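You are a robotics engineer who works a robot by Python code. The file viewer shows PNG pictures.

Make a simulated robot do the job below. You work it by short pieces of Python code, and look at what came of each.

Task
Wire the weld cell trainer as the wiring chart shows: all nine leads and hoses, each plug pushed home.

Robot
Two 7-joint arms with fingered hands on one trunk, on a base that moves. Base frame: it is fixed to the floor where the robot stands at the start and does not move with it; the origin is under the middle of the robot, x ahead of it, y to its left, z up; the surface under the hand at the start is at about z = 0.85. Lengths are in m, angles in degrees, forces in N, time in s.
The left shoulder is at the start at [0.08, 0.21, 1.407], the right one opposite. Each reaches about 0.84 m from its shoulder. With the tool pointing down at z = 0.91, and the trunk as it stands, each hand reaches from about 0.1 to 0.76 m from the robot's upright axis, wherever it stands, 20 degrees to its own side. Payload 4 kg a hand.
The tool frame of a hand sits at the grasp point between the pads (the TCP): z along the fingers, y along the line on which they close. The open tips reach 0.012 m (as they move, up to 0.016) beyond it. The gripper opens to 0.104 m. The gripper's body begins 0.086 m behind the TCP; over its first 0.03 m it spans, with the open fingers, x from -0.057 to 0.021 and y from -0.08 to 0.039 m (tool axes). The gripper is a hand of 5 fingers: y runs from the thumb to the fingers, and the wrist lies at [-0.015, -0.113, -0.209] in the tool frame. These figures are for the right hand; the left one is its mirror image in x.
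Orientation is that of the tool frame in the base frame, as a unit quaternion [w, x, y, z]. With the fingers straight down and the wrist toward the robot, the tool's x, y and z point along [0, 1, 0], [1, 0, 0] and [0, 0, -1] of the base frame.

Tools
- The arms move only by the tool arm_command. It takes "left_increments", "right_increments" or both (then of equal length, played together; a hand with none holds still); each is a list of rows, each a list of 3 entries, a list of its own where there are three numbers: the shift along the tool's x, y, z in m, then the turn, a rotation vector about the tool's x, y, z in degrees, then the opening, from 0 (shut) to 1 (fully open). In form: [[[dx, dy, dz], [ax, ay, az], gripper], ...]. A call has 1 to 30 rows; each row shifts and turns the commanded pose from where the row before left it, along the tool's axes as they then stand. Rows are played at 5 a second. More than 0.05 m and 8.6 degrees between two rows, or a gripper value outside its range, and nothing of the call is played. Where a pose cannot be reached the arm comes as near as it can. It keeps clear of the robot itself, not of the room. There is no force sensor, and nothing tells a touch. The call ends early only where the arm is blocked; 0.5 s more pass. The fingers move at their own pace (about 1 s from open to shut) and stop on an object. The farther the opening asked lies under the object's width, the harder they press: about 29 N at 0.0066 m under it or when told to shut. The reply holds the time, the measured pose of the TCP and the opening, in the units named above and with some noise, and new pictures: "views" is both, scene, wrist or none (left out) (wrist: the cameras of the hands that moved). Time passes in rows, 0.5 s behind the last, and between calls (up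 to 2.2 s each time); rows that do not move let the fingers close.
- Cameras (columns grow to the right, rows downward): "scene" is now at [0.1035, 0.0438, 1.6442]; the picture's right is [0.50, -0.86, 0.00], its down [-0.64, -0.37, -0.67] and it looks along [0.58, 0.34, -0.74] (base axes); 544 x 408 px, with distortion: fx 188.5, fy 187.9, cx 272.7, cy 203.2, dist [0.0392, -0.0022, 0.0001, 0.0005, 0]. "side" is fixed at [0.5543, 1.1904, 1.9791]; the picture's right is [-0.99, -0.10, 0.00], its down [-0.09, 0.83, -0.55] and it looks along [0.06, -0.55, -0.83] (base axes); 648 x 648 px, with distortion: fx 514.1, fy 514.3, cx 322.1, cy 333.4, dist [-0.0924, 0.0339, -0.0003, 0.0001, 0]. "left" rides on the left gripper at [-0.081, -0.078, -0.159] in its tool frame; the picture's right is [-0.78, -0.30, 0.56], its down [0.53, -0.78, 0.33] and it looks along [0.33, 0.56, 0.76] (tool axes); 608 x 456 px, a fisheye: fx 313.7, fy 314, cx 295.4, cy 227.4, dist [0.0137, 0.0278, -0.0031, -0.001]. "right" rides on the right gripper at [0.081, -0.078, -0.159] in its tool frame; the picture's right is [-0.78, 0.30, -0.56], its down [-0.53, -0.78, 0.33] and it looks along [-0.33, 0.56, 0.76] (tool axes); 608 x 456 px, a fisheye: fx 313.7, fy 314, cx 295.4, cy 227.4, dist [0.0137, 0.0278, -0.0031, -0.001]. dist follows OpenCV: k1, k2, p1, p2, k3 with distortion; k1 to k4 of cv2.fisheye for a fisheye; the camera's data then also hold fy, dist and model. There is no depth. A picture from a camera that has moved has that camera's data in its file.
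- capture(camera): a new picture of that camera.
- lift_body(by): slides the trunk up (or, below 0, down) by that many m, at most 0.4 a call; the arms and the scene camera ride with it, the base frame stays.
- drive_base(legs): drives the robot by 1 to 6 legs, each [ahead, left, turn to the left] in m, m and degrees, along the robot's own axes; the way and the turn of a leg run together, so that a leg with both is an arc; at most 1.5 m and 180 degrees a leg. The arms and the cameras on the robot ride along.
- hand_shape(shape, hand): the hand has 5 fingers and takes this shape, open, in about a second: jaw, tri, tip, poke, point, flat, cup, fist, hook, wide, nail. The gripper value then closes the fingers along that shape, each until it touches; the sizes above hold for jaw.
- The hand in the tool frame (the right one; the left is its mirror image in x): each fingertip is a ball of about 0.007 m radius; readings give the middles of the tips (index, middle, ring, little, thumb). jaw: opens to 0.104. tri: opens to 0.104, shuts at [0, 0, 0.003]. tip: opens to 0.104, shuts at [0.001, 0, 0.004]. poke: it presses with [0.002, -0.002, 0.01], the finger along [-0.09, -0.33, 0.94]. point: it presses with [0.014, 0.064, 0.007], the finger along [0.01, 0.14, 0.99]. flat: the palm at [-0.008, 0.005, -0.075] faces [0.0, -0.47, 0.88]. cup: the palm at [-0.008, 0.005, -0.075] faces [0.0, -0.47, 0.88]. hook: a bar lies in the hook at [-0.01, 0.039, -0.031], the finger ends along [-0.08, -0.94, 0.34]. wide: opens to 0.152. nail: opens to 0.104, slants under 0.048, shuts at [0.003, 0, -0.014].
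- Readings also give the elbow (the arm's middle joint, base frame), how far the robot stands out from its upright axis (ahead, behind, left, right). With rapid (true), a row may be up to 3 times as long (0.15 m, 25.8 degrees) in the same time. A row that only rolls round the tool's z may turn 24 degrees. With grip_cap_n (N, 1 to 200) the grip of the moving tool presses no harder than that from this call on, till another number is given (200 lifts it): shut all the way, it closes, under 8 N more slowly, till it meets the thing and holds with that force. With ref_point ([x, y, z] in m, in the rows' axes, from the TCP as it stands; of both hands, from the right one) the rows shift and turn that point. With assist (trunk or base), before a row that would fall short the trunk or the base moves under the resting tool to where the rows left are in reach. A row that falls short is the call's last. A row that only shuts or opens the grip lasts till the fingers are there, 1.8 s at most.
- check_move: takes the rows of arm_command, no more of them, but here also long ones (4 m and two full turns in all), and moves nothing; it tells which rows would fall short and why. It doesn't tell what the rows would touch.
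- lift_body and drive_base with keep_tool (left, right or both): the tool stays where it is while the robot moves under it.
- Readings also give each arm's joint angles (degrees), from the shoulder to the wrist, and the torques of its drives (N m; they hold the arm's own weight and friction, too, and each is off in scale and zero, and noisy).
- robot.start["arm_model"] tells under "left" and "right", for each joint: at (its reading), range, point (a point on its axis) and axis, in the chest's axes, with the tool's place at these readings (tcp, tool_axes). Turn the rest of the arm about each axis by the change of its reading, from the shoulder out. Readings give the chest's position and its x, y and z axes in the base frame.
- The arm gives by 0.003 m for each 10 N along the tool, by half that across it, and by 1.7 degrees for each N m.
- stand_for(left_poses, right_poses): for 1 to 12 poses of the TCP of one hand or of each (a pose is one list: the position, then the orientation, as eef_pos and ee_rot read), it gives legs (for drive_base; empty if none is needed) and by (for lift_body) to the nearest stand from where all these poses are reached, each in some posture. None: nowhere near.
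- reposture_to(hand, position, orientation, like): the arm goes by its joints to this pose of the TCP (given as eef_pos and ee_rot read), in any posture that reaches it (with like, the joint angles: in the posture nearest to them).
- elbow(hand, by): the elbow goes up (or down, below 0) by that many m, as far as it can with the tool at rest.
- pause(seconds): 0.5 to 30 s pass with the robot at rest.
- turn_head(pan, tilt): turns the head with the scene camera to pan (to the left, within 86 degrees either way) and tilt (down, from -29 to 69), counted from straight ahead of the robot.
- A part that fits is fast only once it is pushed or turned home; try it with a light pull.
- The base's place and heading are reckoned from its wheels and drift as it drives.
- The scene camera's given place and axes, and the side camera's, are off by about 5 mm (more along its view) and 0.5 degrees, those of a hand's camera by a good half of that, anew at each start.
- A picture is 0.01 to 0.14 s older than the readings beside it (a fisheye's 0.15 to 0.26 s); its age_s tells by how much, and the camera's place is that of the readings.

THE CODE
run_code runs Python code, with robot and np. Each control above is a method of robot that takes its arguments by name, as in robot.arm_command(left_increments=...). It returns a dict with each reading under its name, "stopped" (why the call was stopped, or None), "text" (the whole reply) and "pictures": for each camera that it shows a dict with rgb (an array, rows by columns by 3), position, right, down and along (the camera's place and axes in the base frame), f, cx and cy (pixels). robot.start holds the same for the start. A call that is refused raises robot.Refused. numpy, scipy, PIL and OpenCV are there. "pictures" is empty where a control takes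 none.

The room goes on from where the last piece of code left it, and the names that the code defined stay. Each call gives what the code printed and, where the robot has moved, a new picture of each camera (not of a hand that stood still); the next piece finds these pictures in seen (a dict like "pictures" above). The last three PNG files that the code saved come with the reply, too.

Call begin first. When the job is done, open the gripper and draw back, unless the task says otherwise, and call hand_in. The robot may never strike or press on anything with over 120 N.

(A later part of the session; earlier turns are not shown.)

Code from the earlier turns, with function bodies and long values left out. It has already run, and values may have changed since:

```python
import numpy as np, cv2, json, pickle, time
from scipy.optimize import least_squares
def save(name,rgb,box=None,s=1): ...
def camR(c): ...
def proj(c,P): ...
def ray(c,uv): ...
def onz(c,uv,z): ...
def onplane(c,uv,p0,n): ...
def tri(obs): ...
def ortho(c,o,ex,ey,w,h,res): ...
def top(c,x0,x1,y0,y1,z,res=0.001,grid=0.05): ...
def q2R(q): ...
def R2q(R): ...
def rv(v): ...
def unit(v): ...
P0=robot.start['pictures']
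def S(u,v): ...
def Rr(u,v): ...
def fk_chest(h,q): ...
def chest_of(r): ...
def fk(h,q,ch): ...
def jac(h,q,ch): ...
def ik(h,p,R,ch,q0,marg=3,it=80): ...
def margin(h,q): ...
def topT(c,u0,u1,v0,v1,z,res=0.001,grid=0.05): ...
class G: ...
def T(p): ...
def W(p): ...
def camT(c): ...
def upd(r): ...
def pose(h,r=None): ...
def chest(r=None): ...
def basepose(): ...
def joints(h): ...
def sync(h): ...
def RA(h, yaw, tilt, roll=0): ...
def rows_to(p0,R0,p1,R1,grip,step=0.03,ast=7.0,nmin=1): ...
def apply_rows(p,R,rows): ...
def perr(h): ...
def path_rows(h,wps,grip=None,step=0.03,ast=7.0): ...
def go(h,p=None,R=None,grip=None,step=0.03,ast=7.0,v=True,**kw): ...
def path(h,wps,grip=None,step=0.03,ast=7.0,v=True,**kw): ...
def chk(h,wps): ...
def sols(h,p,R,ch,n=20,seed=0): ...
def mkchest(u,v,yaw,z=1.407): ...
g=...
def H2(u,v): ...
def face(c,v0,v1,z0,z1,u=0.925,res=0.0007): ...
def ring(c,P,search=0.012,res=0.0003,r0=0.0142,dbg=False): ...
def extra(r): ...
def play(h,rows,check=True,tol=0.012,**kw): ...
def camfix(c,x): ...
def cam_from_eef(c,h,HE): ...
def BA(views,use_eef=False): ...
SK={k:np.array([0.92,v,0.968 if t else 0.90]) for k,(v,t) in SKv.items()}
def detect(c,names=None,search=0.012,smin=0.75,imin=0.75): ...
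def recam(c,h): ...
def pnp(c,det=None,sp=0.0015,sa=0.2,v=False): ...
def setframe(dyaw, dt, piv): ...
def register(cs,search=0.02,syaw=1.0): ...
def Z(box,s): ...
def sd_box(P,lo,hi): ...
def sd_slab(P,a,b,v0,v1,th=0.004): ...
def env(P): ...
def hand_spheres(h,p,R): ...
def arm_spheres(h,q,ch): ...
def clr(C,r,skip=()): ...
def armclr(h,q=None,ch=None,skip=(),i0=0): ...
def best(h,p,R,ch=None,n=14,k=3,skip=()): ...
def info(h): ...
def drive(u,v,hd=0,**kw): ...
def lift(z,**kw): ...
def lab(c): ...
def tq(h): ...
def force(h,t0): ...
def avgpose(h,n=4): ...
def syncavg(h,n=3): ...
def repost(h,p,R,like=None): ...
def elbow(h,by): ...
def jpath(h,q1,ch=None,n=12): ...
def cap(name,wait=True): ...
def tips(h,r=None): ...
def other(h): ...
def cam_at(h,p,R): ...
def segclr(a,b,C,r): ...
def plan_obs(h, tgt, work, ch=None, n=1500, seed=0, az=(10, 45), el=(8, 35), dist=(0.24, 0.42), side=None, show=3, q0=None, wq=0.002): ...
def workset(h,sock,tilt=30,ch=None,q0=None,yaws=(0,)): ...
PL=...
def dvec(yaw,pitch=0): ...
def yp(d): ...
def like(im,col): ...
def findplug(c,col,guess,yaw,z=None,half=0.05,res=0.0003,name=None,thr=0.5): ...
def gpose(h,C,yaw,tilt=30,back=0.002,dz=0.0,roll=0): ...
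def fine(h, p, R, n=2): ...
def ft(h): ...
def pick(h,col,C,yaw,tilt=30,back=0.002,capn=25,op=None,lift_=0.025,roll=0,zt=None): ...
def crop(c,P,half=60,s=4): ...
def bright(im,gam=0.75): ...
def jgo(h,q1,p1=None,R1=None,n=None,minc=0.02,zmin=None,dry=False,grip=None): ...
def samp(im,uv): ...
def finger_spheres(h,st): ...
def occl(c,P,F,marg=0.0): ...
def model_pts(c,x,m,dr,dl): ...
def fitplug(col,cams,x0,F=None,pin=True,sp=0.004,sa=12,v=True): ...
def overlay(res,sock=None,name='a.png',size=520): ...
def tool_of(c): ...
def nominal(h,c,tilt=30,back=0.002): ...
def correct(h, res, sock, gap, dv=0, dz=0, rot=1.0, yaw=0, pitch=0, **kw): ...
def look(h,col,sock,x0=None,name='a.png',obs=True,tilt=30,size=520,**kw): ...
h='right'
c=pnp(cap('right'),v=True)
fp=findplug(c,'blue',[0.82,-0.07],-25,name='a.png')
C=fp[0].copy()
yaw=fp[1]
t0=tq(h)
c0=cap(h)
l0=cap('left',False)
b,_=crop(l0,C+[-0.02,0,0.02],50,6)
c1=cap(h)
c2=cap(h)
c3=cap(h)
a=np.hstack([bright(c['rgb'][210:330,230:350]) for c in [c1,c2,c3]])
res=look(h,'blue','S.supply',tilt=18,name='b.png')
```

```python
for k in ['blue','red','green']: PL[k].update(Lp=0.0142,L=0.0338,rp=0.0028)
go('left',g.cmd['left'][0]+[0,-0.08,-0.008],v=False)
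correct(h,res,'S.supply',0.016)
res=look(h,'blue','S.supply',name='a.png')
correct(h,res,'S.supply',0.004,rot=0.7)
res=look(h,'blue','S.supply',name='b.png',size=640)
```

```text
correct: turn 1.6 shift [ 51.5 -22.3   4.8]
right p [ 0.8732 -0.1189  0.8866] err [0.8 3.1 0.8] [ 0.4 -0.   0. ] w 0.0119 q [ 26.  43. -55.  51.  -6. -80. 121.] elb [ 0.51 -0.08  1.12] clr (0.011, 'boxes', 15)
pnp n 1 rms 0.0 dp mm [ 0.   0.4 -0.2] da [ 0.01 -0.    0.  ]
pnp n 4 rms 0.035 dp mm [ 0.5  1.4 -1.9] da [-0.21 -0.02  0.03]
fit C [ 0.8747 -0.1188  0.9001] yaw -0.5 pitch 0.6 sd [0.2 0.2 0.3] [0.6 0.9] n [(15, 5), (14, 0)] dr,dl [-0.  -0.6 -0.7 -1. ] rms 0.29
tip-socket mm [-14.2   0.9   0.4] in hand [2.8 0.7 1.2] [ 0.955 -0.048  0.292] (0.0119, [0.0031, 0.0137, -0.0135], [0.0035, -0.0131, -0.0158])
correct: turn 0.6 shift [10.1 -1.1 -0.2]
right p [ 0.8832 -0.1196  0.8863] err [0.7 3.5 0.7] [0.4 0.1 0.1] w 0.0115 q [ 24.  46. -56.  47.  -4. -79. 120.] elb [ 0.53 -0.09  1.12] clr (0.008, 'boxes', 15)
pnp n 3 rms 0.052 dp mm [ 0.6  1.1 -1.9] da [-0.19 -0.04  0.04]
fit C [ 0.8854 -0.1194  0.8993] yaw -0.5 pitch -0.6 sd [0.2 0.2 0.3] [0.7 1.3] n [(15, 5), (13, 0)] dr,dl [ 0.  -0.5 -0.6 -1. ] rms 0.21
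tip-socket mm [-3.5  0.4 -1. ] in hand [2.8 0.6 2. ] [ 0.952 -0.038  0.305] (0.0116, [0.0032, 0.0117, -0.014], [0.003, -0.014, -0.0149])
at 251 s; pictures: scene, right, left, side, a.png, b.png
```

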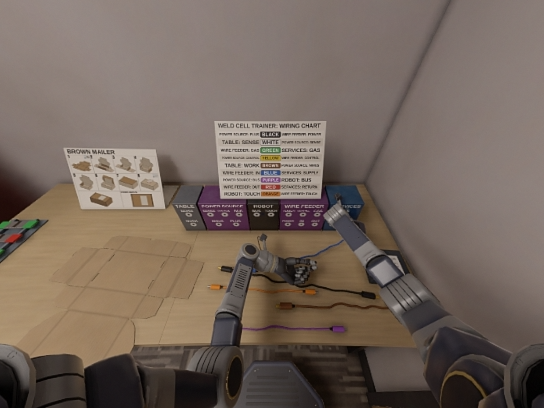

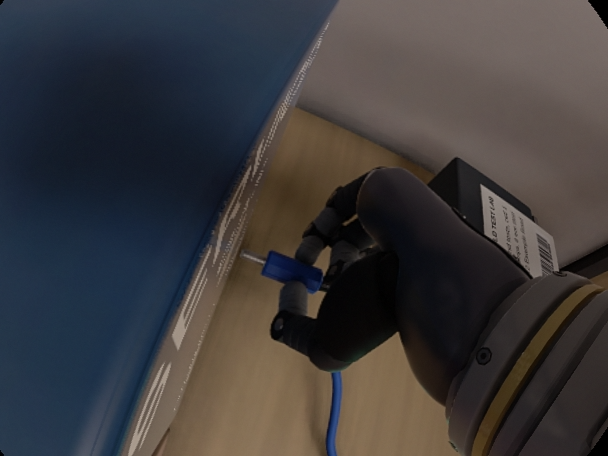

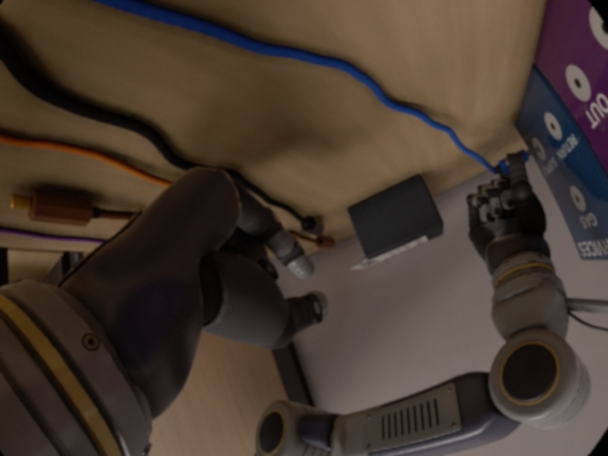

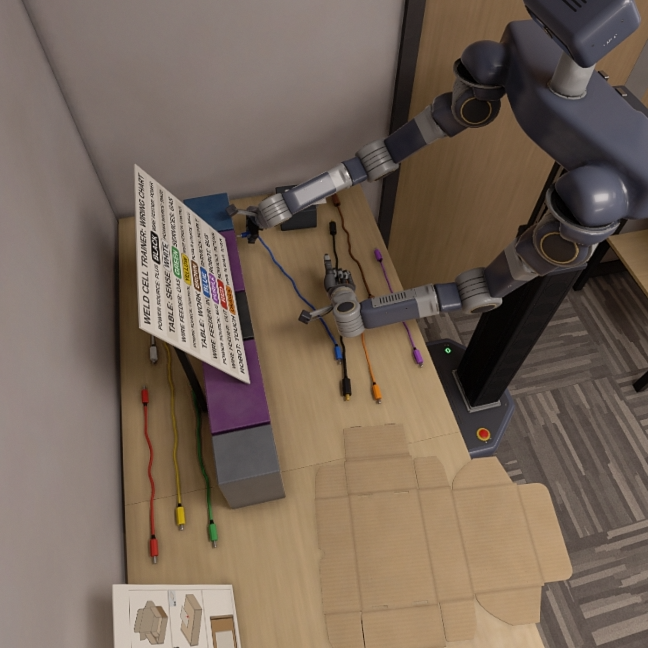

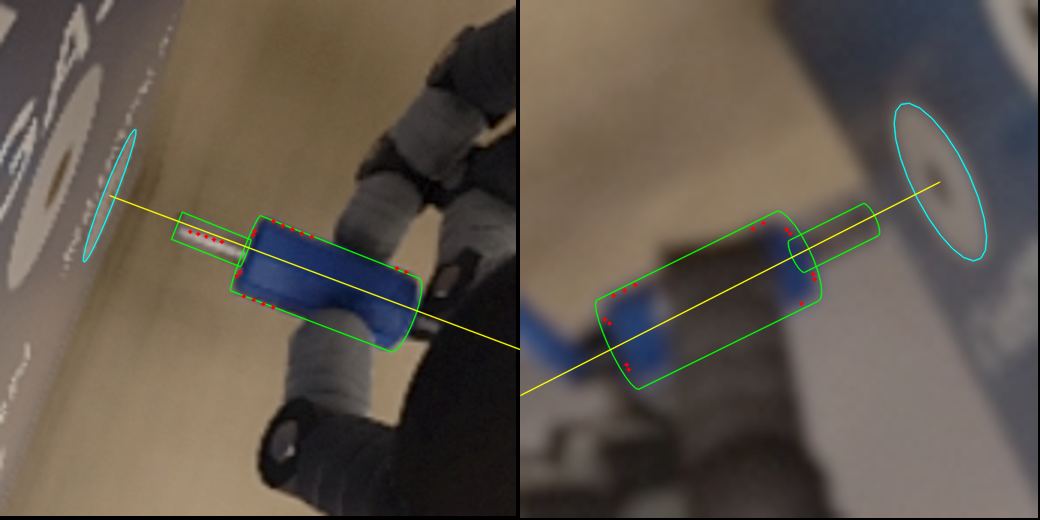

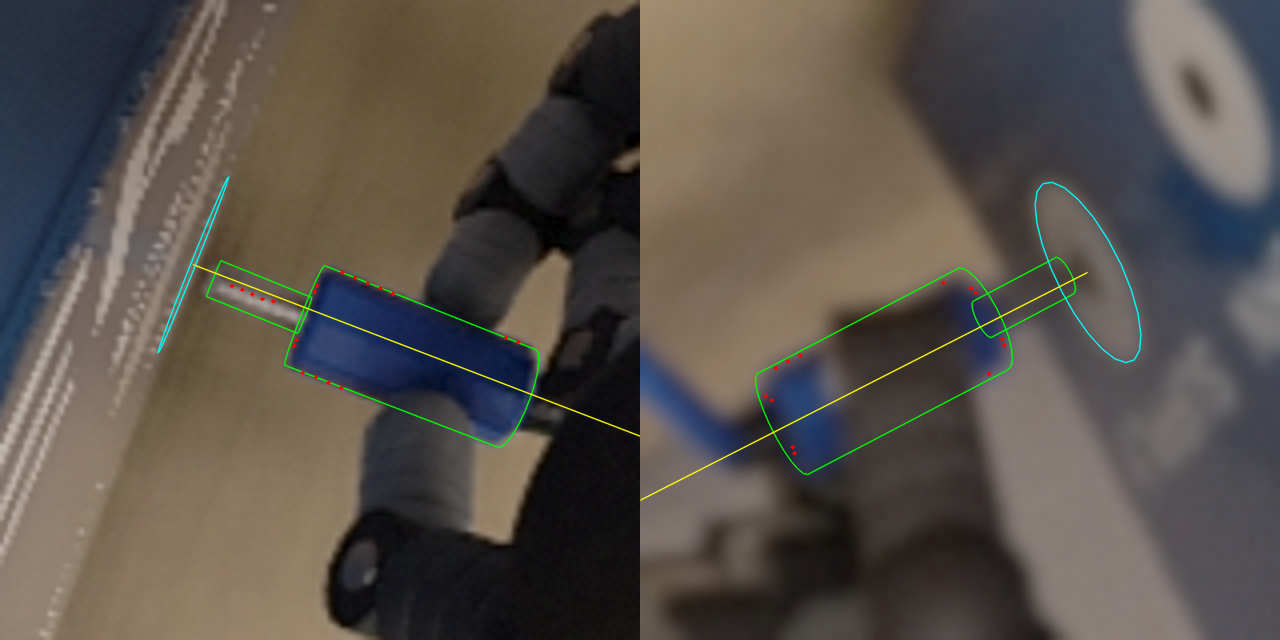

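```python
def step(h,d,**kw): return go(h,g.cmd[h][0]+np.array(d,float),v=False,**kw)
step(h,[0.0005,-0.0008,0.0007]); t0=tq(h); p0=pose(h)[0]
for i in range(10):
    step(h,[0.002,0,0],check=False); F=force(h,t0); print(2*(i+1),((pose(h)[0]-p0)*1000).round(1),F.round(1),ft(h))
    if F[0]>7: break
res=look(h,'blue','S.supply',name='b.png',size=640,pin=False)
```

```text
2 [ 1.6 -1.3  0.8] [-0.2  0.7  0.7] (0.0116, [0.0032, 0.0117, -0.014], [0.003, -0.014, -0.0149])
4 [ 3.7 -1.5  0.8] [-0.9  1.   2.2] (0.0116, [0.0032, 0.0117, -0.014], [0.003, -0.014, -0.0149])
6 [ 6.  -0.4  0. ] [0.8 0.7 1. ] (0.0116, [0.0032, 0.0117, -0.014], [0.003, -0.0131, -0.0147])
8 [7.2 0.1 0.7] [1.3 0.7 1.7] (0.0109, [0.0035, 0.0127, -0.0122], [0.003, -0.0131, -0.0147])
10 [ 8.8 -0.8 -0.4] [2.1 0.6 2.2] (0.0109, [0.0028, 0.0122, -0.0143], [0.0022, -0.012, -0.0167])
12 [10.9 -0.5 -0.9] [2.  0.5 1.4] (0.0108, [0.0028, 0.0122, -0.0143], [0.0022, -0.012, -0.0167])
14 [11.4 -0.7 -0.2] [2.9 0.4 2.8] (0.0108, [0.0028, 0.0122, -0.0143], [0.0022, -0.012, -0.0167])
16 [13.9  0.  -1.5] [4.1 0.9 3.7] (0.0108, [0.0028, 0.0122, -0.0143], [0.0022, -0.012, -0.0167])
18 [15.3 -0.4 -1.8] [5.3 0.6 3.9] (0.0108, [0.0028, 0.0122, -0.0143], [0.0004, -0.0119, -0.0159])
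20 [16.4 -1.1 -0.7] [5.7 0.1 3.8] (0.0108, [0.0028, 0.0122, -0.0143], [0.0004, -0.0119, -0.0159])
pnp n 3 rms 0.038 dp mm [-0.6  1.4 -1.6] da [-0.16 -0.07  0.1 ]
fit C [ 0.8982 -0.1225  0.9008] yaw -3.5 pitch 6.7 sd [1.4 4.  1.2] [12.2  5.1] n [(0, 0), (9, 0)] dr,dl [-0.  -0.   0.1  0.1] rms 0.45
tip-socket mm [ 9.1 -4.4  4.4] in hand [-0.7  1.8 -0.2] [0.984 0.01  0.18 ] (0.0107, [0.0028, 0.0122, -0.0143], [0.0017, -0.012, -0.0163])
at 259 s; pictures: scene, right, side, b.png
```

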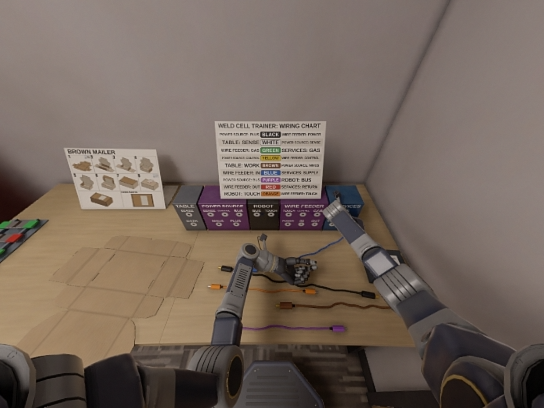

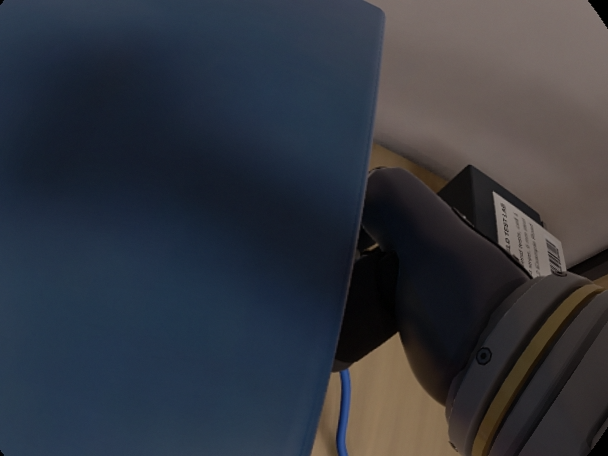

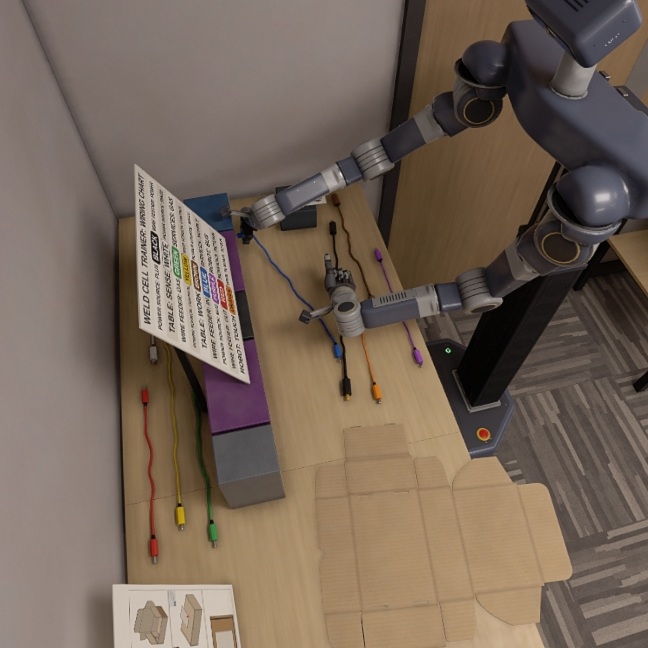

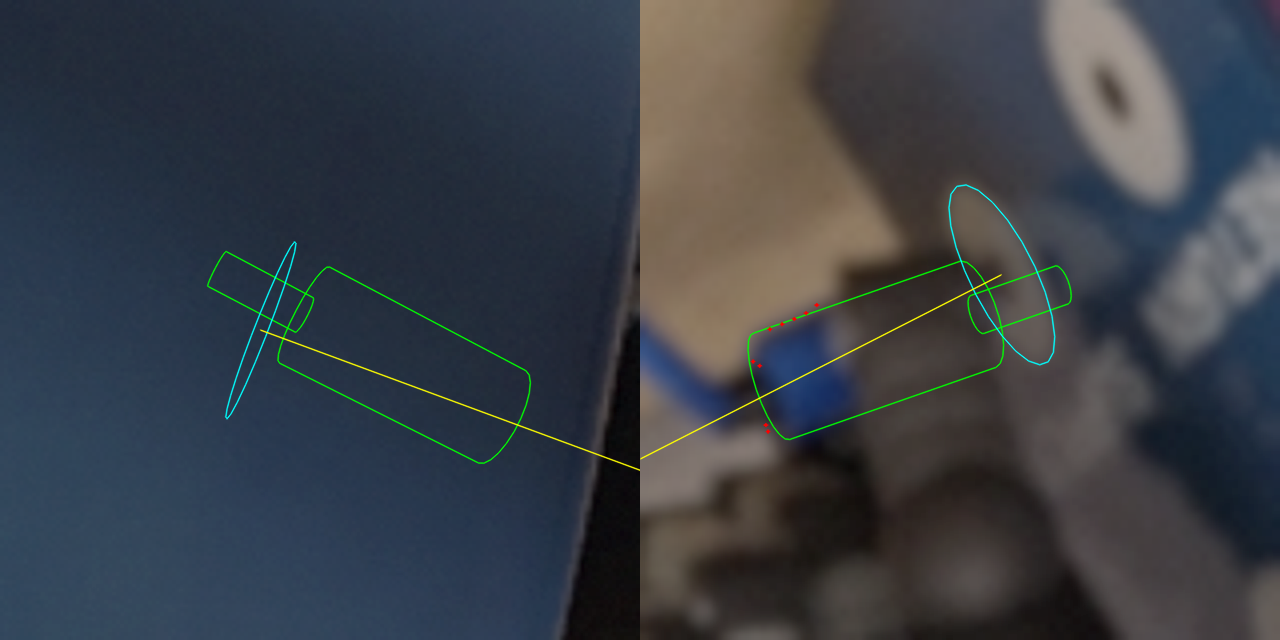

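```python
ims=[]
def side(c,sock,res=0.0002):
    return bright(ortho(c,[0.93,SK[sock][1],SK[sock][2]+0.02],[-1,0,0],[0,0,-1],0.07,0.04,res))
def mark(im,col,res=0.0002):
    im=im.copy()
    for u in [0.92,0.92-PL[col]['L']]:
        x=int((0.93-u)/res); cv2.line(im,(x,0),(x,25),(255,255,0),1); cv2.line(im,(x,im.shape[0]-25),(x,im.shape[0]),(255,255,0),1)
    return im
lc=res['cams'][1]
for i in range(6):
    step(h,[0.0015,0,0],check=False); F=force(h,t0); print(20+1.5*(i+1),((pose(h)[0]-p0)*1000).round(1),F.round(1),ft(h))
    c=dict(lc); c['rgb']=cap('left')['rgb']; ims.append(mark(side(c,'S.supply'),'blue'))
    if F[0]>12: break
while len(ims)<6: ims.append(ims[-1]*0)
save('a.png',np.vstack([np.hstack(ims[:3]),np.hstack(ims[3:])]))
```

```text
21.5 [18.6 -1.  -1. ] [4.7 1.2 5.3] (0.0107, [0.0028, 0.0122, -0.0143], [0.0017, -0.012, -0.0163])
23.0 [19.3 -0.  -0.2] [3.3 0.4 4. ] (0.0099, [0.0028, 0.0122, -0.0143], [0.0032, -0.0113, -0.0152])
24.5 [19.3  0.1 -0.5] [4.4 0.4 3.4] (0.0098, [0.0028, 0.0122, -0.0143], [0.0032, -0.0113, -0.0152])
26.0 [19.5  0.1 -0.4] [ 5.3 -0.9  2.9] (0.0098, [0.0028, 0.0122, -0.0143], [0.0032, -0.0113, -0.0152])
27.5 [23.  -0.5  0.9] [ 5.6 -0.9  4. ] (0.0098, [0.0028, 0.0122, -0.0143], [0.0042, -0.0122, -0.0149])
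29.0 [24.5  0.3 -0.3] [ 5.9 -1.6  4.4] (0.0098, [0.0028, 0.0122, -0.0143], [0.0042, -0.0122, -0.0149])
at 264 s; pictures: scene, right, side, a.png
```

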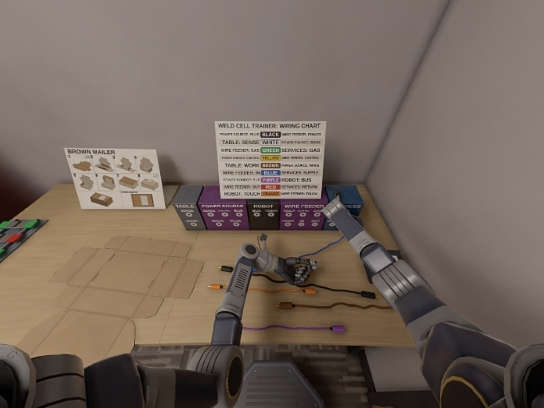

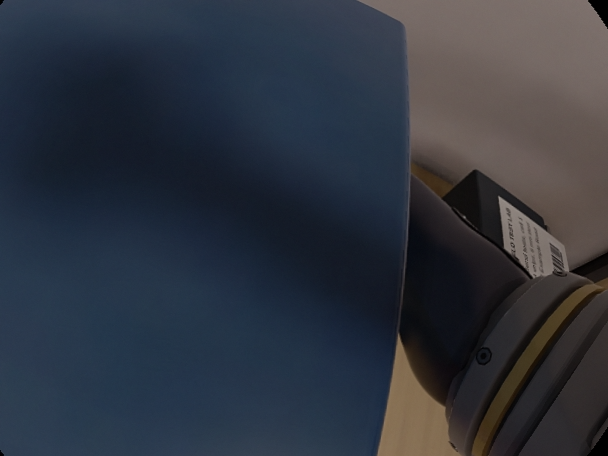

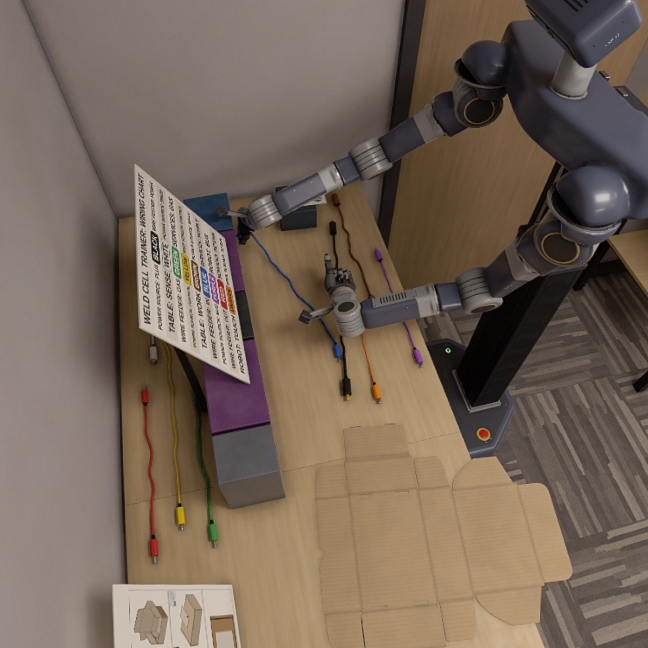

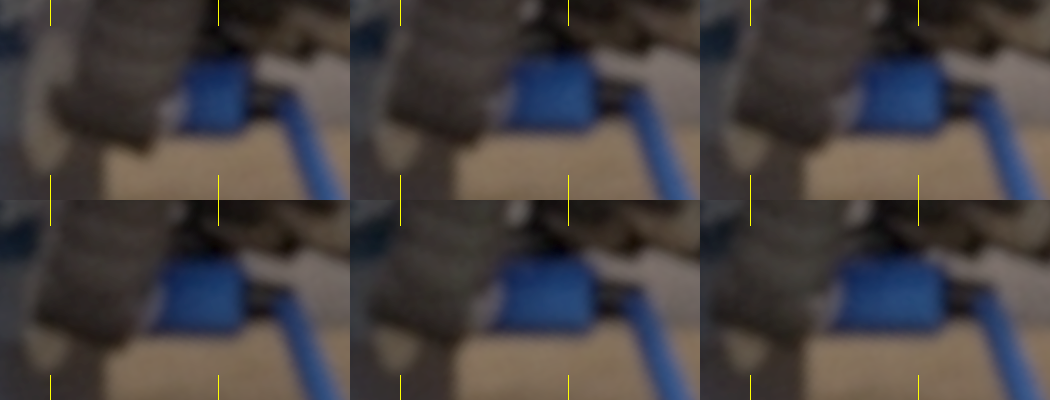

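```python
step(h,[-0.005,0,0],check=False); go(h,grip=0.3,v=False)
step(h,[-0.012,0,0.012]); step(h,[-0.035,0,0.025])
cr=pnp(cap(h),v=True); cl=pnp(cap('left',False),v=True)
res=fitplug('blue',[cr,cl],np.r_[SK['S.supply']-[0.02,0,0],0,0],finger_spheres(h,cr['st']),pin=False); print('gap mm',(0.92-res['C'][0]-PL['blue']['L']/2)*1000)
overlay(res,'S.supply',size=640)
```

```text
pnp n 2 rms 0.008 dp mm [-0.4 -0.6 -1.2] da [-0.1   0.04 -0.  ]
pnp n 3 rms 0.029 dp mm [-0.6  0.5 -2.2] da [-0.04  0.01  0.01]
fit C [ 0.8989 -0.1204  0.8993] yaw 1.7 pitch 3.1 sd [0.1 0.1 0.1] [0.4 0.7] n [(38, 0), (38, 0)] dr,dl [-0.   0.  -0.7 -0.6] rms 0.41
gap mm 4.217473940269528
at 269 s; pictures: scene, right, side, a.png
```

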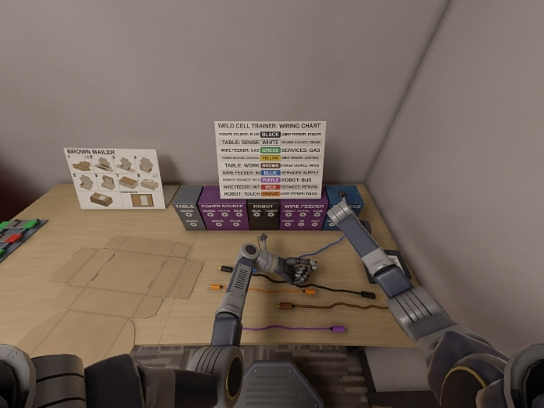

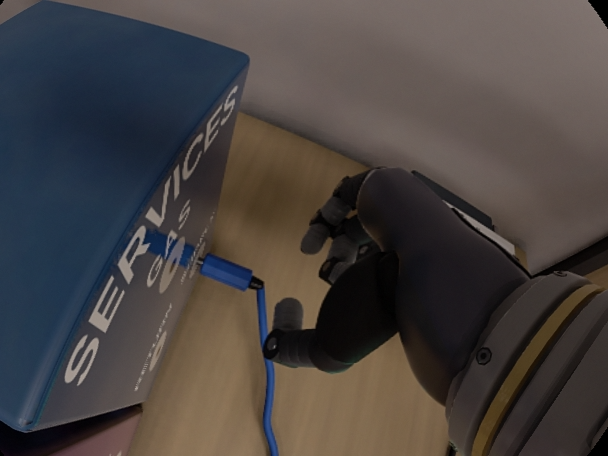

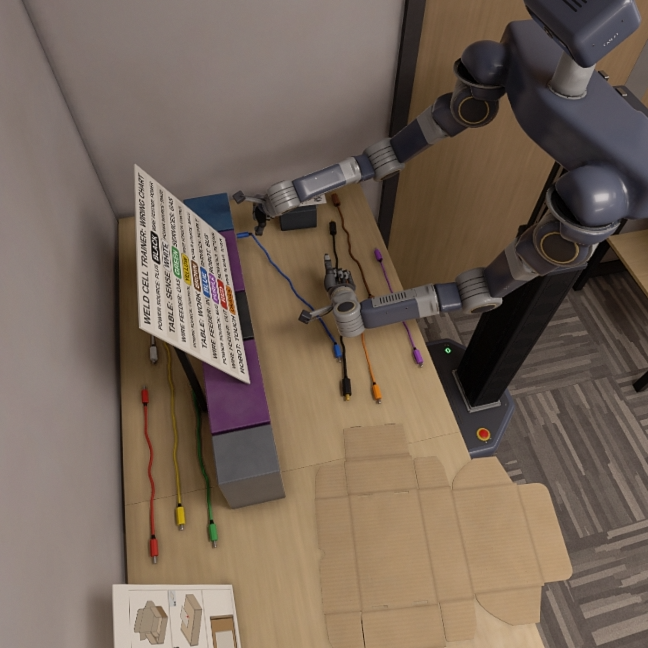

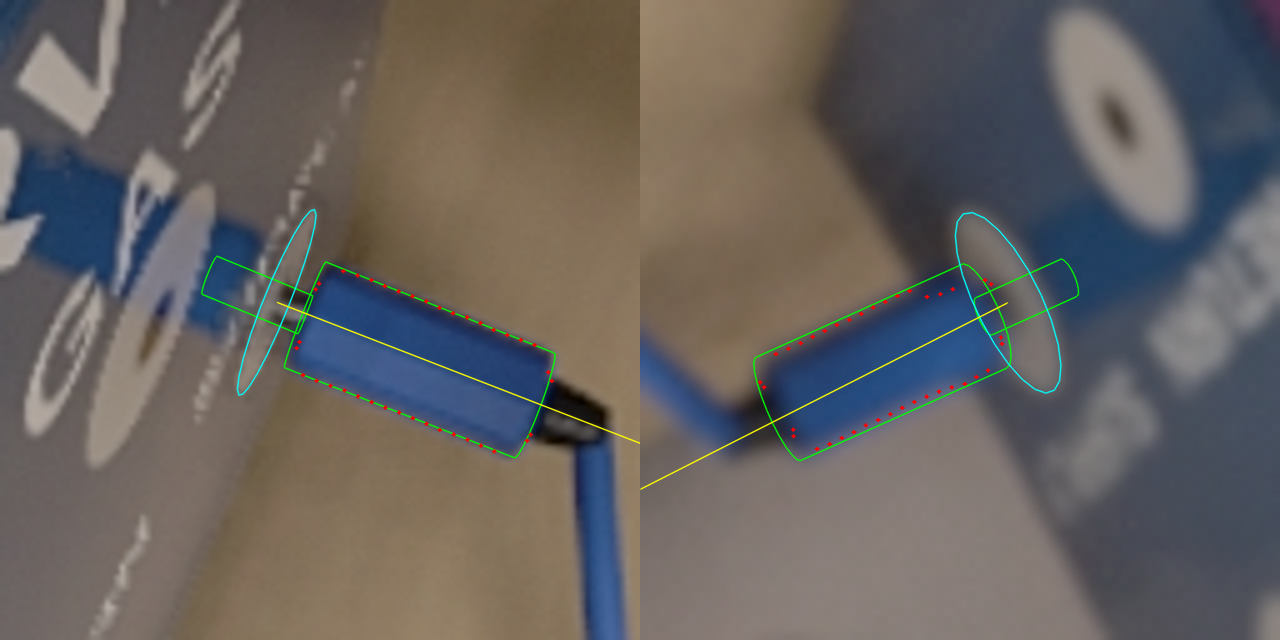

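```python
def gapfit(h,col,sock,name=None,v=False,c=None):
    c=c or pnp(cap(h)); m=PL[col]
    res=fitplug(col,[c],np.r_[SK[sock]-[m['L']/2+0.002,0,0],0,0],finger_spheres(h,c['st']),pin=False,v=v,sp=np.array(0.0015),sa=3)
    if name: overlay(res,sock,name,520)
    return round((0.92-res['C'][0]-m['L']/2)*1000,1),res
S=SK['S.supply']
fine(h,*gpose(h,S+[-0.055,-0.001,0.015],0,28,0)); go(h,*gpose(h,S+[-0.046,-0.001,-0.001],0,28,0),step=0.006)
go(h,grip=0.04,grip_cap_n=12); print(ft(h)); t0=tq(h); p0=pose(h)[0]
ims=[]
for i in range(12):
    step(h,[0.002,0,0],check=False,tol=0.03); F=force(h,t0); gp,res=gapfit(h,'blue','S.supply'); print(2*(i+1),((pose(h)[0]-p0)*1000).round(1),F.round(1),ft(h)[0],'gap',gp)
    ims.append(bright(crop(res['cams'][0],S-[0.022,0,0],55,3)[0]))
    if F[0]>16: break
save('a.png',np.hstack([ims[0],ims[len(ims)//2],ims[-2],ims[-1]]))
```

```text
right p [ 0.8783 -0.1223  0.8849] err [ 0.5 -0.3 -0.5] [-0.1 -0.3 -0.1] w 0.0313 q [ 33.  37. -60.  58. -14. -72. 127.] elb [ 0.48 -0.1   1.09] clr (0.032, 'boxes', 15)
right p [ 0.8772 -0.1229  0.885 ] err [-0.7 -0.9 -0.4] [-0.  -0.2 -0.2] w 0.004 q [ 33.  37. -60.  58. -14. -72. 126.] elb [ 0.48 -0.1   1.09] clr (0.032, 'boxes', 15)
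(0.004, [0.0059, 0.0057, -0.0137], [0.0027, -0.0131, -0.0153])
2 [1.1 0.3 0.2] [ 3.4 -0.8 -1.9] 0.0016 gap 4.5
4 [ 1.2 -1.4  0.7] [ 5.5 -1.  -0.5] 0.0031 gap 4.5
6 [ 1.6 -1.   0.3] [6.7 0.6 2. ] 0.0036 gap 4.3
8 [ 5.4 -0.3 -0.8] [4.7 1.6 3.4] 0.0032 gap 1.8
10 [ 6.1 -0.6 -1.1] [7.4 0.  1.1] 0.0032 gap 1.9
12 [ 6.4 -1.2 -1.6] [8.8 0.8 3.1] 0.0038 gap 0.9
14 [ 6.3 -1.  -1.5] [10.8  0.7  4.4] 0.0042 gap 0.9
16 [ 6.4 -1.3 -1.7] [13.4 -0.2  4.5] 0.0043 gap 0.9
18 [ 6.6 -0.9 -1.7] [14.4  1.   7.9] 0.0032 gap 0.9
20 [ 6.7 -1.3 -2. ] [18.7  0.4  9.5] 0.0032 gap 0.9
at 284 s; pictures: scene, right, left, side, a.png
```

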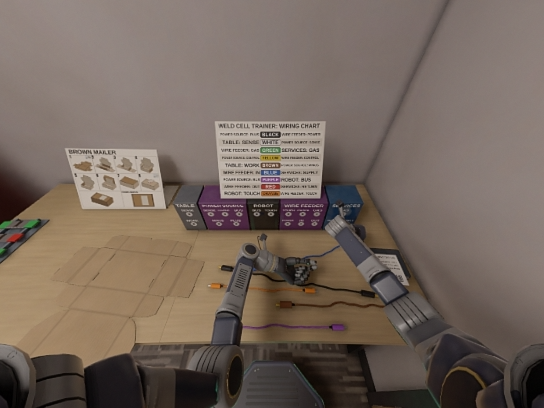

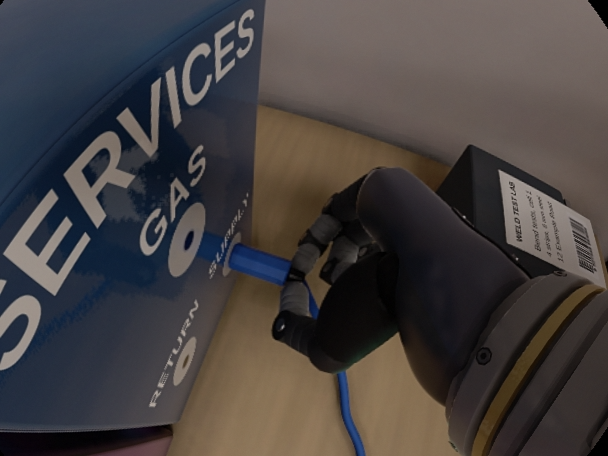

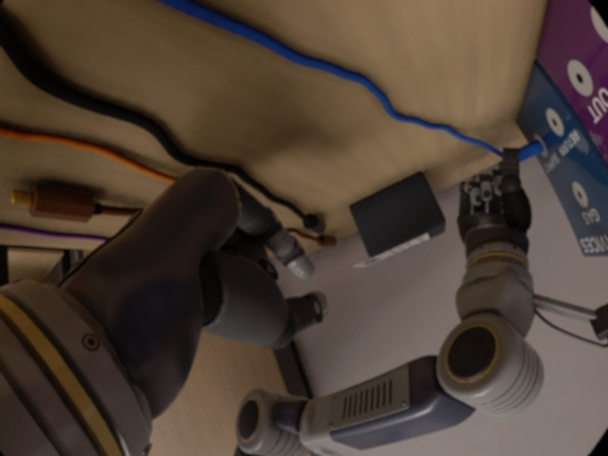

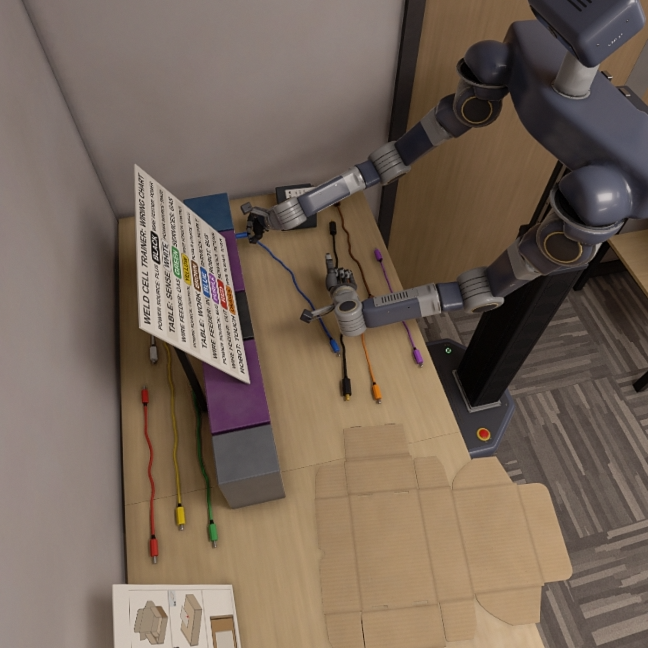

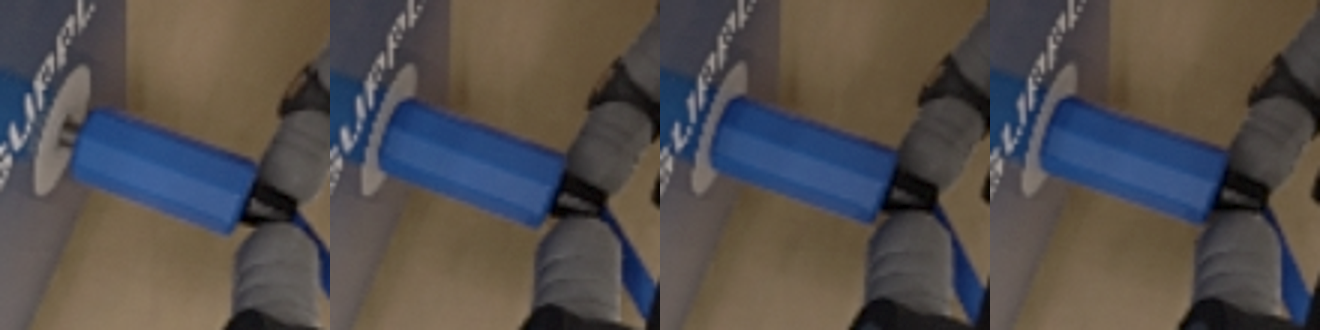

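```python
step(h,[-0.013,0,0],check=False,tol=0.03,step=0.004)
for i in range(4):
    F=force(h,t0); gp,res=gapfit(h,'blue','S.supply'); print(((pose(h)[0]-p0)*1000).round(1),F.round(1),ft(h)[0],'gap',gp)
    if F[0]<-3: break
    step(h,[-0.0015,0,0],check=False,tol=0.03)
go(h,grip=0.25,v=False); step(h,[-0.008,0,0.025]); step(h,[-0.02,0,0.02]); syncavg(h)
gp,res=gapfit(h,'blue','S.supply','a.png',v=True); print(gp)
sc=cap('side'); save('b.png',top(sc,0.46,1.0,-0.34,0.66,0.857,0.001))
```

```text
[ 6.2 -0.6 -0.4] [4.1 0.2 0.7] 0.002 gap 0.8
[ 6.2 -0.7  0.9] [1.3 0.6 0.1] 0.0015 gap 0.7
[ 6.  -0.2  0.6] [ 0.9  0.5 -3.5] 0.0015 gap 0.8
[ 5.1 -0.8  2.1] [-2.4  1.  -1.6] 0.0016 gap 1.9
fit C [ 0.9033 -0.1193  0.8998] yaw -0.1 pitch -1.8 sd [0.4 0.6 1.4] [1.3 3.3] n [(38, 0)] dr,dl [-0.4 -0.9] rms 0.43
-0.2
at 294 s; pictures: scene, right, left, side, a.png, b.png
```

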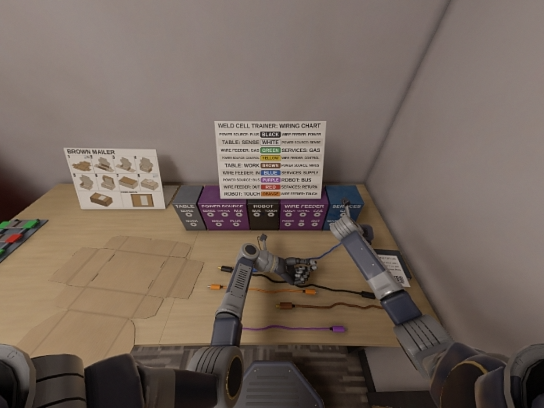

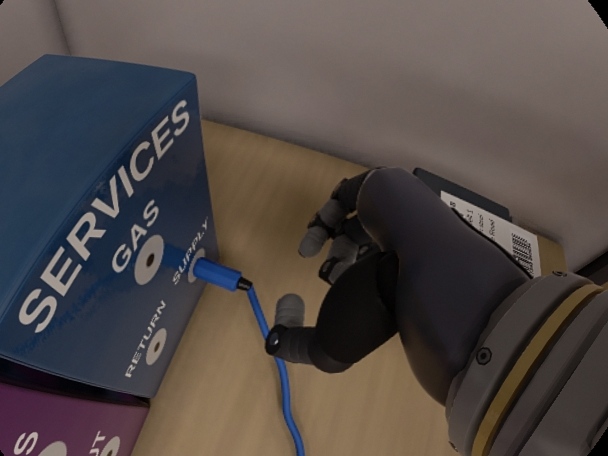

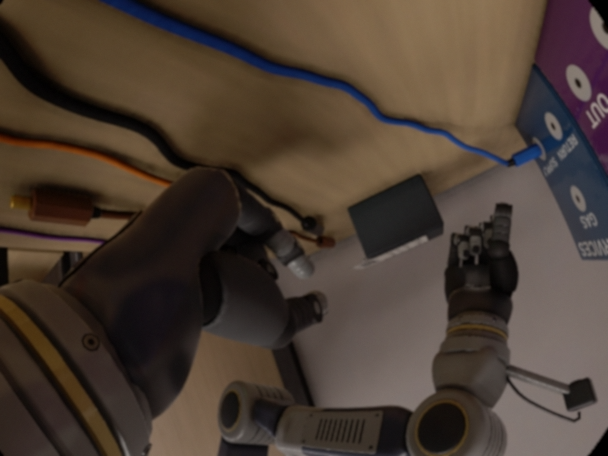

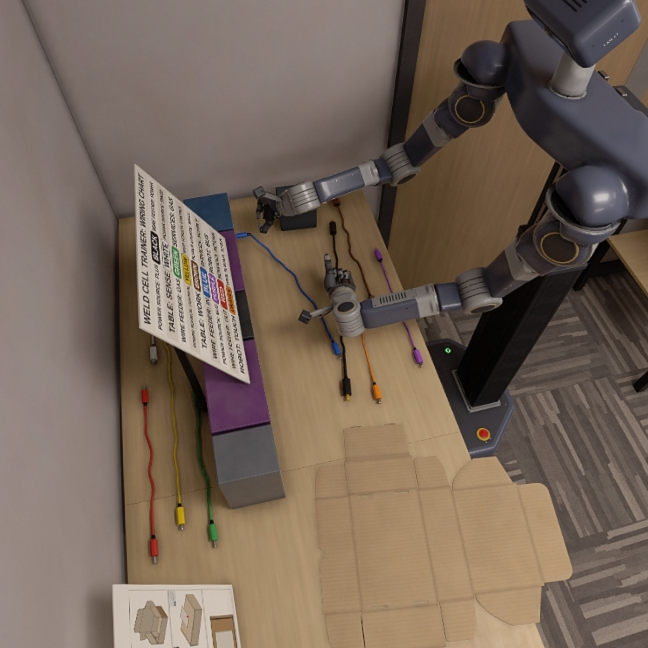

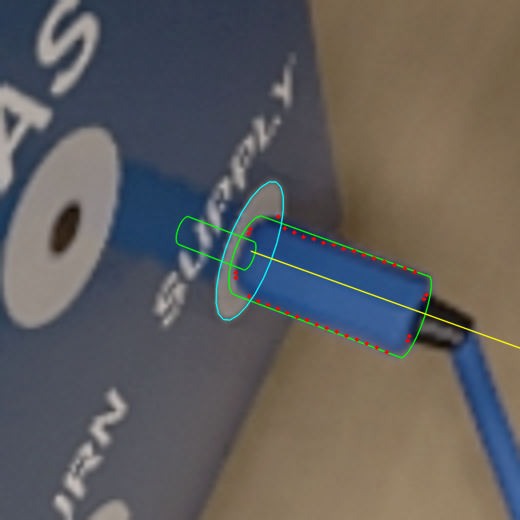

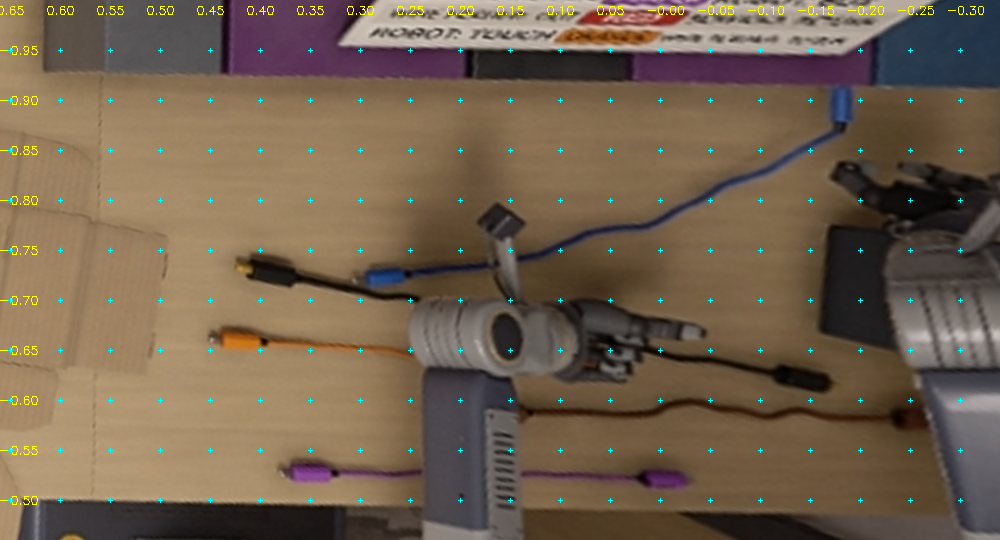

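```python
lib16=r'''
PP=np.array([0.003,-0.001,-0.0138]); TILT=22
def PPh(h): return PP*([1,1,1] if h=='right' else [-1,1,1])
def gpose(h,C,yaw,tilt=None,back=0.002,dz=0.0,roll=0):
    R=RA(h,yaw,TILT if tilt is None else tilt,roll); return np.asarray(C,float)-back*dvec(yaw)+[0,0,dz]-R@PPh(h),R
def nominal(h,c,tilt=None,back=0.002):
    p,R=tool_of(c); R0=RA(h,0,TILT if tilt is None else tilt); d=R@R0.T@np.array([1.,0,0]); return np.r_[p+R@PPh(h)+back*d+R@R0.T@np.array([0,0,-0.001]),yp(d)]
def step(h,d,**kw): return go(h,g.cmd[h][0]+np.array(d,float),v=False,**kw)
def finger_spheres(h,st):
    p,R=pose(h,st); f=np.array(st[h+'_fingertips']); S=[];r=[]
    for tip,pts in [(f[4],[((0,0,0),.009),((0,-.008,.001),.009),((0,-.018,.003),.0105),((0,-.024,-.004),.0115),((0,-.026,-.014),.0115),((0,-.026,-.026),.013),((0,-.022,-.045),.02)]),
                    (f[0],[((0,0,0),.0085),((0,.006,-.005),.009),((0,.014,-.011),.010),((0,.018,-.022),.011)])]:
        for o,rr in pts: S.append(tip+o); r.append(rr)
    return p+np.array(S)@R.T,np.array(r)
def sidecam():
    r=upd(robot.capture(camera='side')); c=dict(g.sidec); c['rgb']=r['pictures']['side']['rgb']; return c
def overview(name='b.png',u0=0.46,u1=0.96,v0=-0.34,v1=0.7,res=0.001):
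    c=sidecam(); save(name,top(c,u0,u1,v0,v1,0.858,res)); return c
def hover(h,col,C,yaw,name='a.png',tilt=None,bk=0.03,up=0.055,**kw):
    C=np.array([C[0],C[1],0.858]); go(h,*gpose(h,C,yaw,tilt,bk,up),grip=(2*PL[col]['r']+0.013)/0.104)
    c=cap(h); d=detect(c); c=pnp(c,d,v=True); g.off=np.zeros(3)
    if len(d)>=3: g.off=c['position']-recam(c,h)['position']
    fp=findplug(c,col,C,yaw,name=name,**kw)
    return fp
def pick(h,col,C,yaw,tilt=None,back=0.002,capn=10,lift_=0.03,roll=0,op=0.013):
    m=PL[col]; C=np.array(C,float); C[:2]-=0.6*np.clip(g.off[:2],-.003,.003); zt=max(0.8565,C[2]-0.001); C[2]=zt
    go(h,grip=(2*m['r']+op)/0.104,v=False)
    fine(h,*gpose(h,C,yaw,tilt,back,0.024,roll))
    go(h,*gpose(h,C,yaw,tilt,back,0.011,roll),v=False,step=0.005); go(h,*gpose(h,C,yaw,tilt,back,0.008,roll),v=False); t0=tq(h)
    for dz in [0.0055,0.004,0.0025,0.001,0.0,-0.001]:
        go(h,*gpose(h,C,yaw,tilt,back,dz,roll),v=False,check=False); F=force(h,t0)
        if F[2]<-2.2 or (dz<=0 and m['r']>0.01): break
    print('dz',dz,'tips z',tips(h)[[0,4],2],'F',F.round(1))
    go(h,grip=0.0,grip_cap_n=capn,v=False); upd(robot.pause(seconds=0.5)); print('held',ft(h)); g.inhand=None
    if lift_:
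        go(h,g.cmd[h][0]+[0,0,lift_],step=0.008); print('lifted',ft(h))
def look(h,col,sock,x0=None,name='a.png',obs=True,tilt=None,size=480,**kw):
    c=cap(h); d=detect(c); cams=[pnp(c,d)]
    if len(d)>=3: g.off=cams[0]['position']-c['position']
    else: cams[0]['position']=c['position']+g.off; cams[0].update({k:c[k] for k in ['right','down','along']})
    if obs: cams.append(pnp(cap(other(h),False)))
    c=cams[0]
    if x0 is None:
        if g.inhand is not None:
            p,R=tool_of(c); x0=np.r_[p+R@g.inhand[0],yp(R@g.inhand[1])]
        else: x0=nominal(h,c,tilt)
    res=fitplug(col,cams,x0,finger_spheres(h,c['st']),**kw); p,R=tool_of(c); g.inhand=((res['C']-p)@R,res['d']@R)
    print('  tip-socket mm',((res['tip']-SK[sock])*1000).round(1),'in hand',((g.inhand[0]-PPh(h))*1000).round(1),g.inhand[1].round(3),'w',ft(h)[0],'rings',[len(x.get('det',{})) for x in cams])
    if name: overlay(res,sock,name,size)
    if ft(h)[0]<0.004: raise RuntimeError('plug lost?')
    return res
def feed(h,col,res,sock,depth=0.0105,fmax=5.0):
    e=SK[sock]-res['tip']; step(h,[0.0005,e[1],e[2]],check=False); t0=tq(h); p0=pose(h)[0]; need=e[0]-0.0005+depth; out=[]
    for i in range(int(need/0.002)+4):
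        step(h,[0.002,0,0],check=False); F=force(h,t0); du=pose(h)[0][0]-p0[0]; out.append((round(float(du)*1000,1),round(float(F[0]),1)))
        if F[0]>fmax or du>need: break
    print('feed need %.1f'%(need*1000),out,ft(h)[0]); return du-need+depth
def gapfit(h,col,sock,name=None,v=False,c=None,g0=0.002):
    c=c or pnp(cap(h)); m=PL[col]
    res=fitplug(col,[c],np.r_[SK[sock]-[m['L']/2+g0,0,0],0,0],finger_spheres(h,c['st']),pin=False,v=v,sp=np.array([0.004,0.0008,0.0004]),sa=2)
    if name: overlay(res,sock,name,480)
    return round(float(0.92-res['C'][0]-m['L']/2)*1000,1),res
def release(h,col):
    step(h,[-0.002,0,0],check=False); go(h,grip=(2*PL[col]['r']+0.012)/0.104,v=False); step(h,[-0.012,0,0.014]); step(h,[-0.022,0,0.012])
def seat(h,col,sock,gap=0.004,tilt=30,fmax=13,name='b.png'):
    m=PL[col]; S=SK[sock]; P=S+[-(m['L']+gap+0.0085),0,-0.0008]-g.off*0.7
    go(h,grip=(2*m['r']+0.010)/0.104,v=False)
    fine(h,*gpose(h,P+[-0.004,0,0.018],0,tilt,0)); go(h,*gpose(h,P,0,tilt,0),step=0.006,v=False)
    go(h,grip=0.03,grip_cap_n=12,v=False); t0=tq(h); p0=pose(h)[0]; out=[]; w0=ft(h)[0]; ims=[]
    c=pnp(cap(h)); ims.append(bright(crop(c,S-[0.022,0,0],55,3)[0]))
    for i in range(16):
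        step(h,[0.002,0,0],check=False,tol=0.03); F=force(h,t0); du=pose(h)[0][0]-p0[0]; out.append((round(float(du)*1000,1),round(float(F[0]),1)))
        if F[0]>fmax or du>gap+0.012: break
    print('seat',out,'w',w0,ft(h)[0]); gp,res=gapfit(h,col,sock,g0=0.0005); ims.append(bright(crop(res['cams'][0],S-[0.022,0,0],55,3)[0]))
    step(h,[-max(0,0.002*(i+1)-du-0.001),0,0],check=False,tol=0.03,step=0.004)
    go(h,grip=(2*m['r']+0.010)/0.104,v=False); step(h,[-0.003,0,0.025]); step(h,[0.012,0,0.012]); syncavg(h,2)
    gp2,res=gapfit(h,col,sock,g0=0.0005); ims.append(bright(crop(res['cams'][0],S-[0.022,0,0],55,3)[0])); print('gap pushed',gp,'after',gp2)
    step(h,[-0.03,0,0.015]); save(name,np.hstack(ims)); return gp2
'''
src=open('lib14.py').read().replace("np.r_[[sp]*3,sa,sa,","np.r_[np.ones(3)*sp,sa,sa,"); open('lib14.py','w').write(src); exec(src)
open('lib16.py','w').write(lib16); exec(lib16); g.off=np.zeros(3)
Robs=g.cmd['left'][1].copy(); print(g.cmd['left'][0],Robs)
s0=camT(P0['side'])
pts=[([0.9484,0.438,1.038],S_(374,583) if 0 else (100+374/2.5-.3,150+583/2.5-.3)),([1.0916,0.4373,1.2943],(100+99/2.5-.3,150+446/2.5-.3)),([1.0904,0.0188,1.2948],(100+87/2.5-.3,150+35/2.5-.3)),
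 ([0.921,0.6284,1.034],(100+450/2.5-.3,150+803/2.5-.3)),([0.921,0.628,0.851],(100+464/2.5-.3,150+868/2.5-.3)),([0.921,-0.152,1.035],(100+318/2.5-.3,150+107/2.5-.3)),
 ([0.8025,0.0215,0.858],(100+462/2.5-.3,150+312/2.5-.3)),([0.801,0.502,0.858],(100+562/2.5-.3,150+701/2.5-.3)),([0.7245,0.405,0.860],(100+616/2.5-.3,150+592/2.5-.3)),([0.655,0.434,0.858],(100+692/2.5-.3,150+603/2.5-.3)),
 ([0.589,0.170,0.860],(100+681/2.5-.3,150+381/2.5-.3)),([0.589,-0.249,0.860],(100+589/2.5-.3,150+123/2.5-.3)),([0.7822,-0.0658,0.851],(100+467/2.5-.3,150+259/2.5-.3))]
X=np.array([p[0] for p in pts]); U=np.array([p[1] for p in pts])
s=least_squares(lambda x:np.r_[((proj(camfix(s0,x),X)-U)/0.5).ravel(),x/[.01,.01,.01,1,1,1]],np.zeros(6),loss='soft_l1',x_scale=[.001]*3+[.1]*3)
g.sidec=camfix(s0,s.x); print(s.x,(proj(g.sidec,X)-U).round(1).T)
sc=overview(); fp=findplug(sc,'blue',[0.725,0.285],90)
```

```text
[0.6951 0.0735 0.9502] [[-0.9883 -0.1521 -0.0088]
 [ 0.0478 -0.2551 -0.9657]
 [ 0.1446 -0.9549  0.2594]]
[ 0.0191  0.0072  0.0022 -0.1621 -0.6454 -0.6099] [[-1.3  1.4  0.4 -1.1 -0.3 -1.7  0.1  0.5  0.3  0.7  0.6 -0.5 -0.6]
 [ 1.2 -0.4  0.5 -1.  -0.3 -0.1  0.2  0.9  0.9  1.3 -0.8 -1.1 -0.7]]
blue at [0.7219 0.2883 0.8574] yaw 97.4 len 38.7 wid 15.2
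at 294 s; pictures: b.png
```

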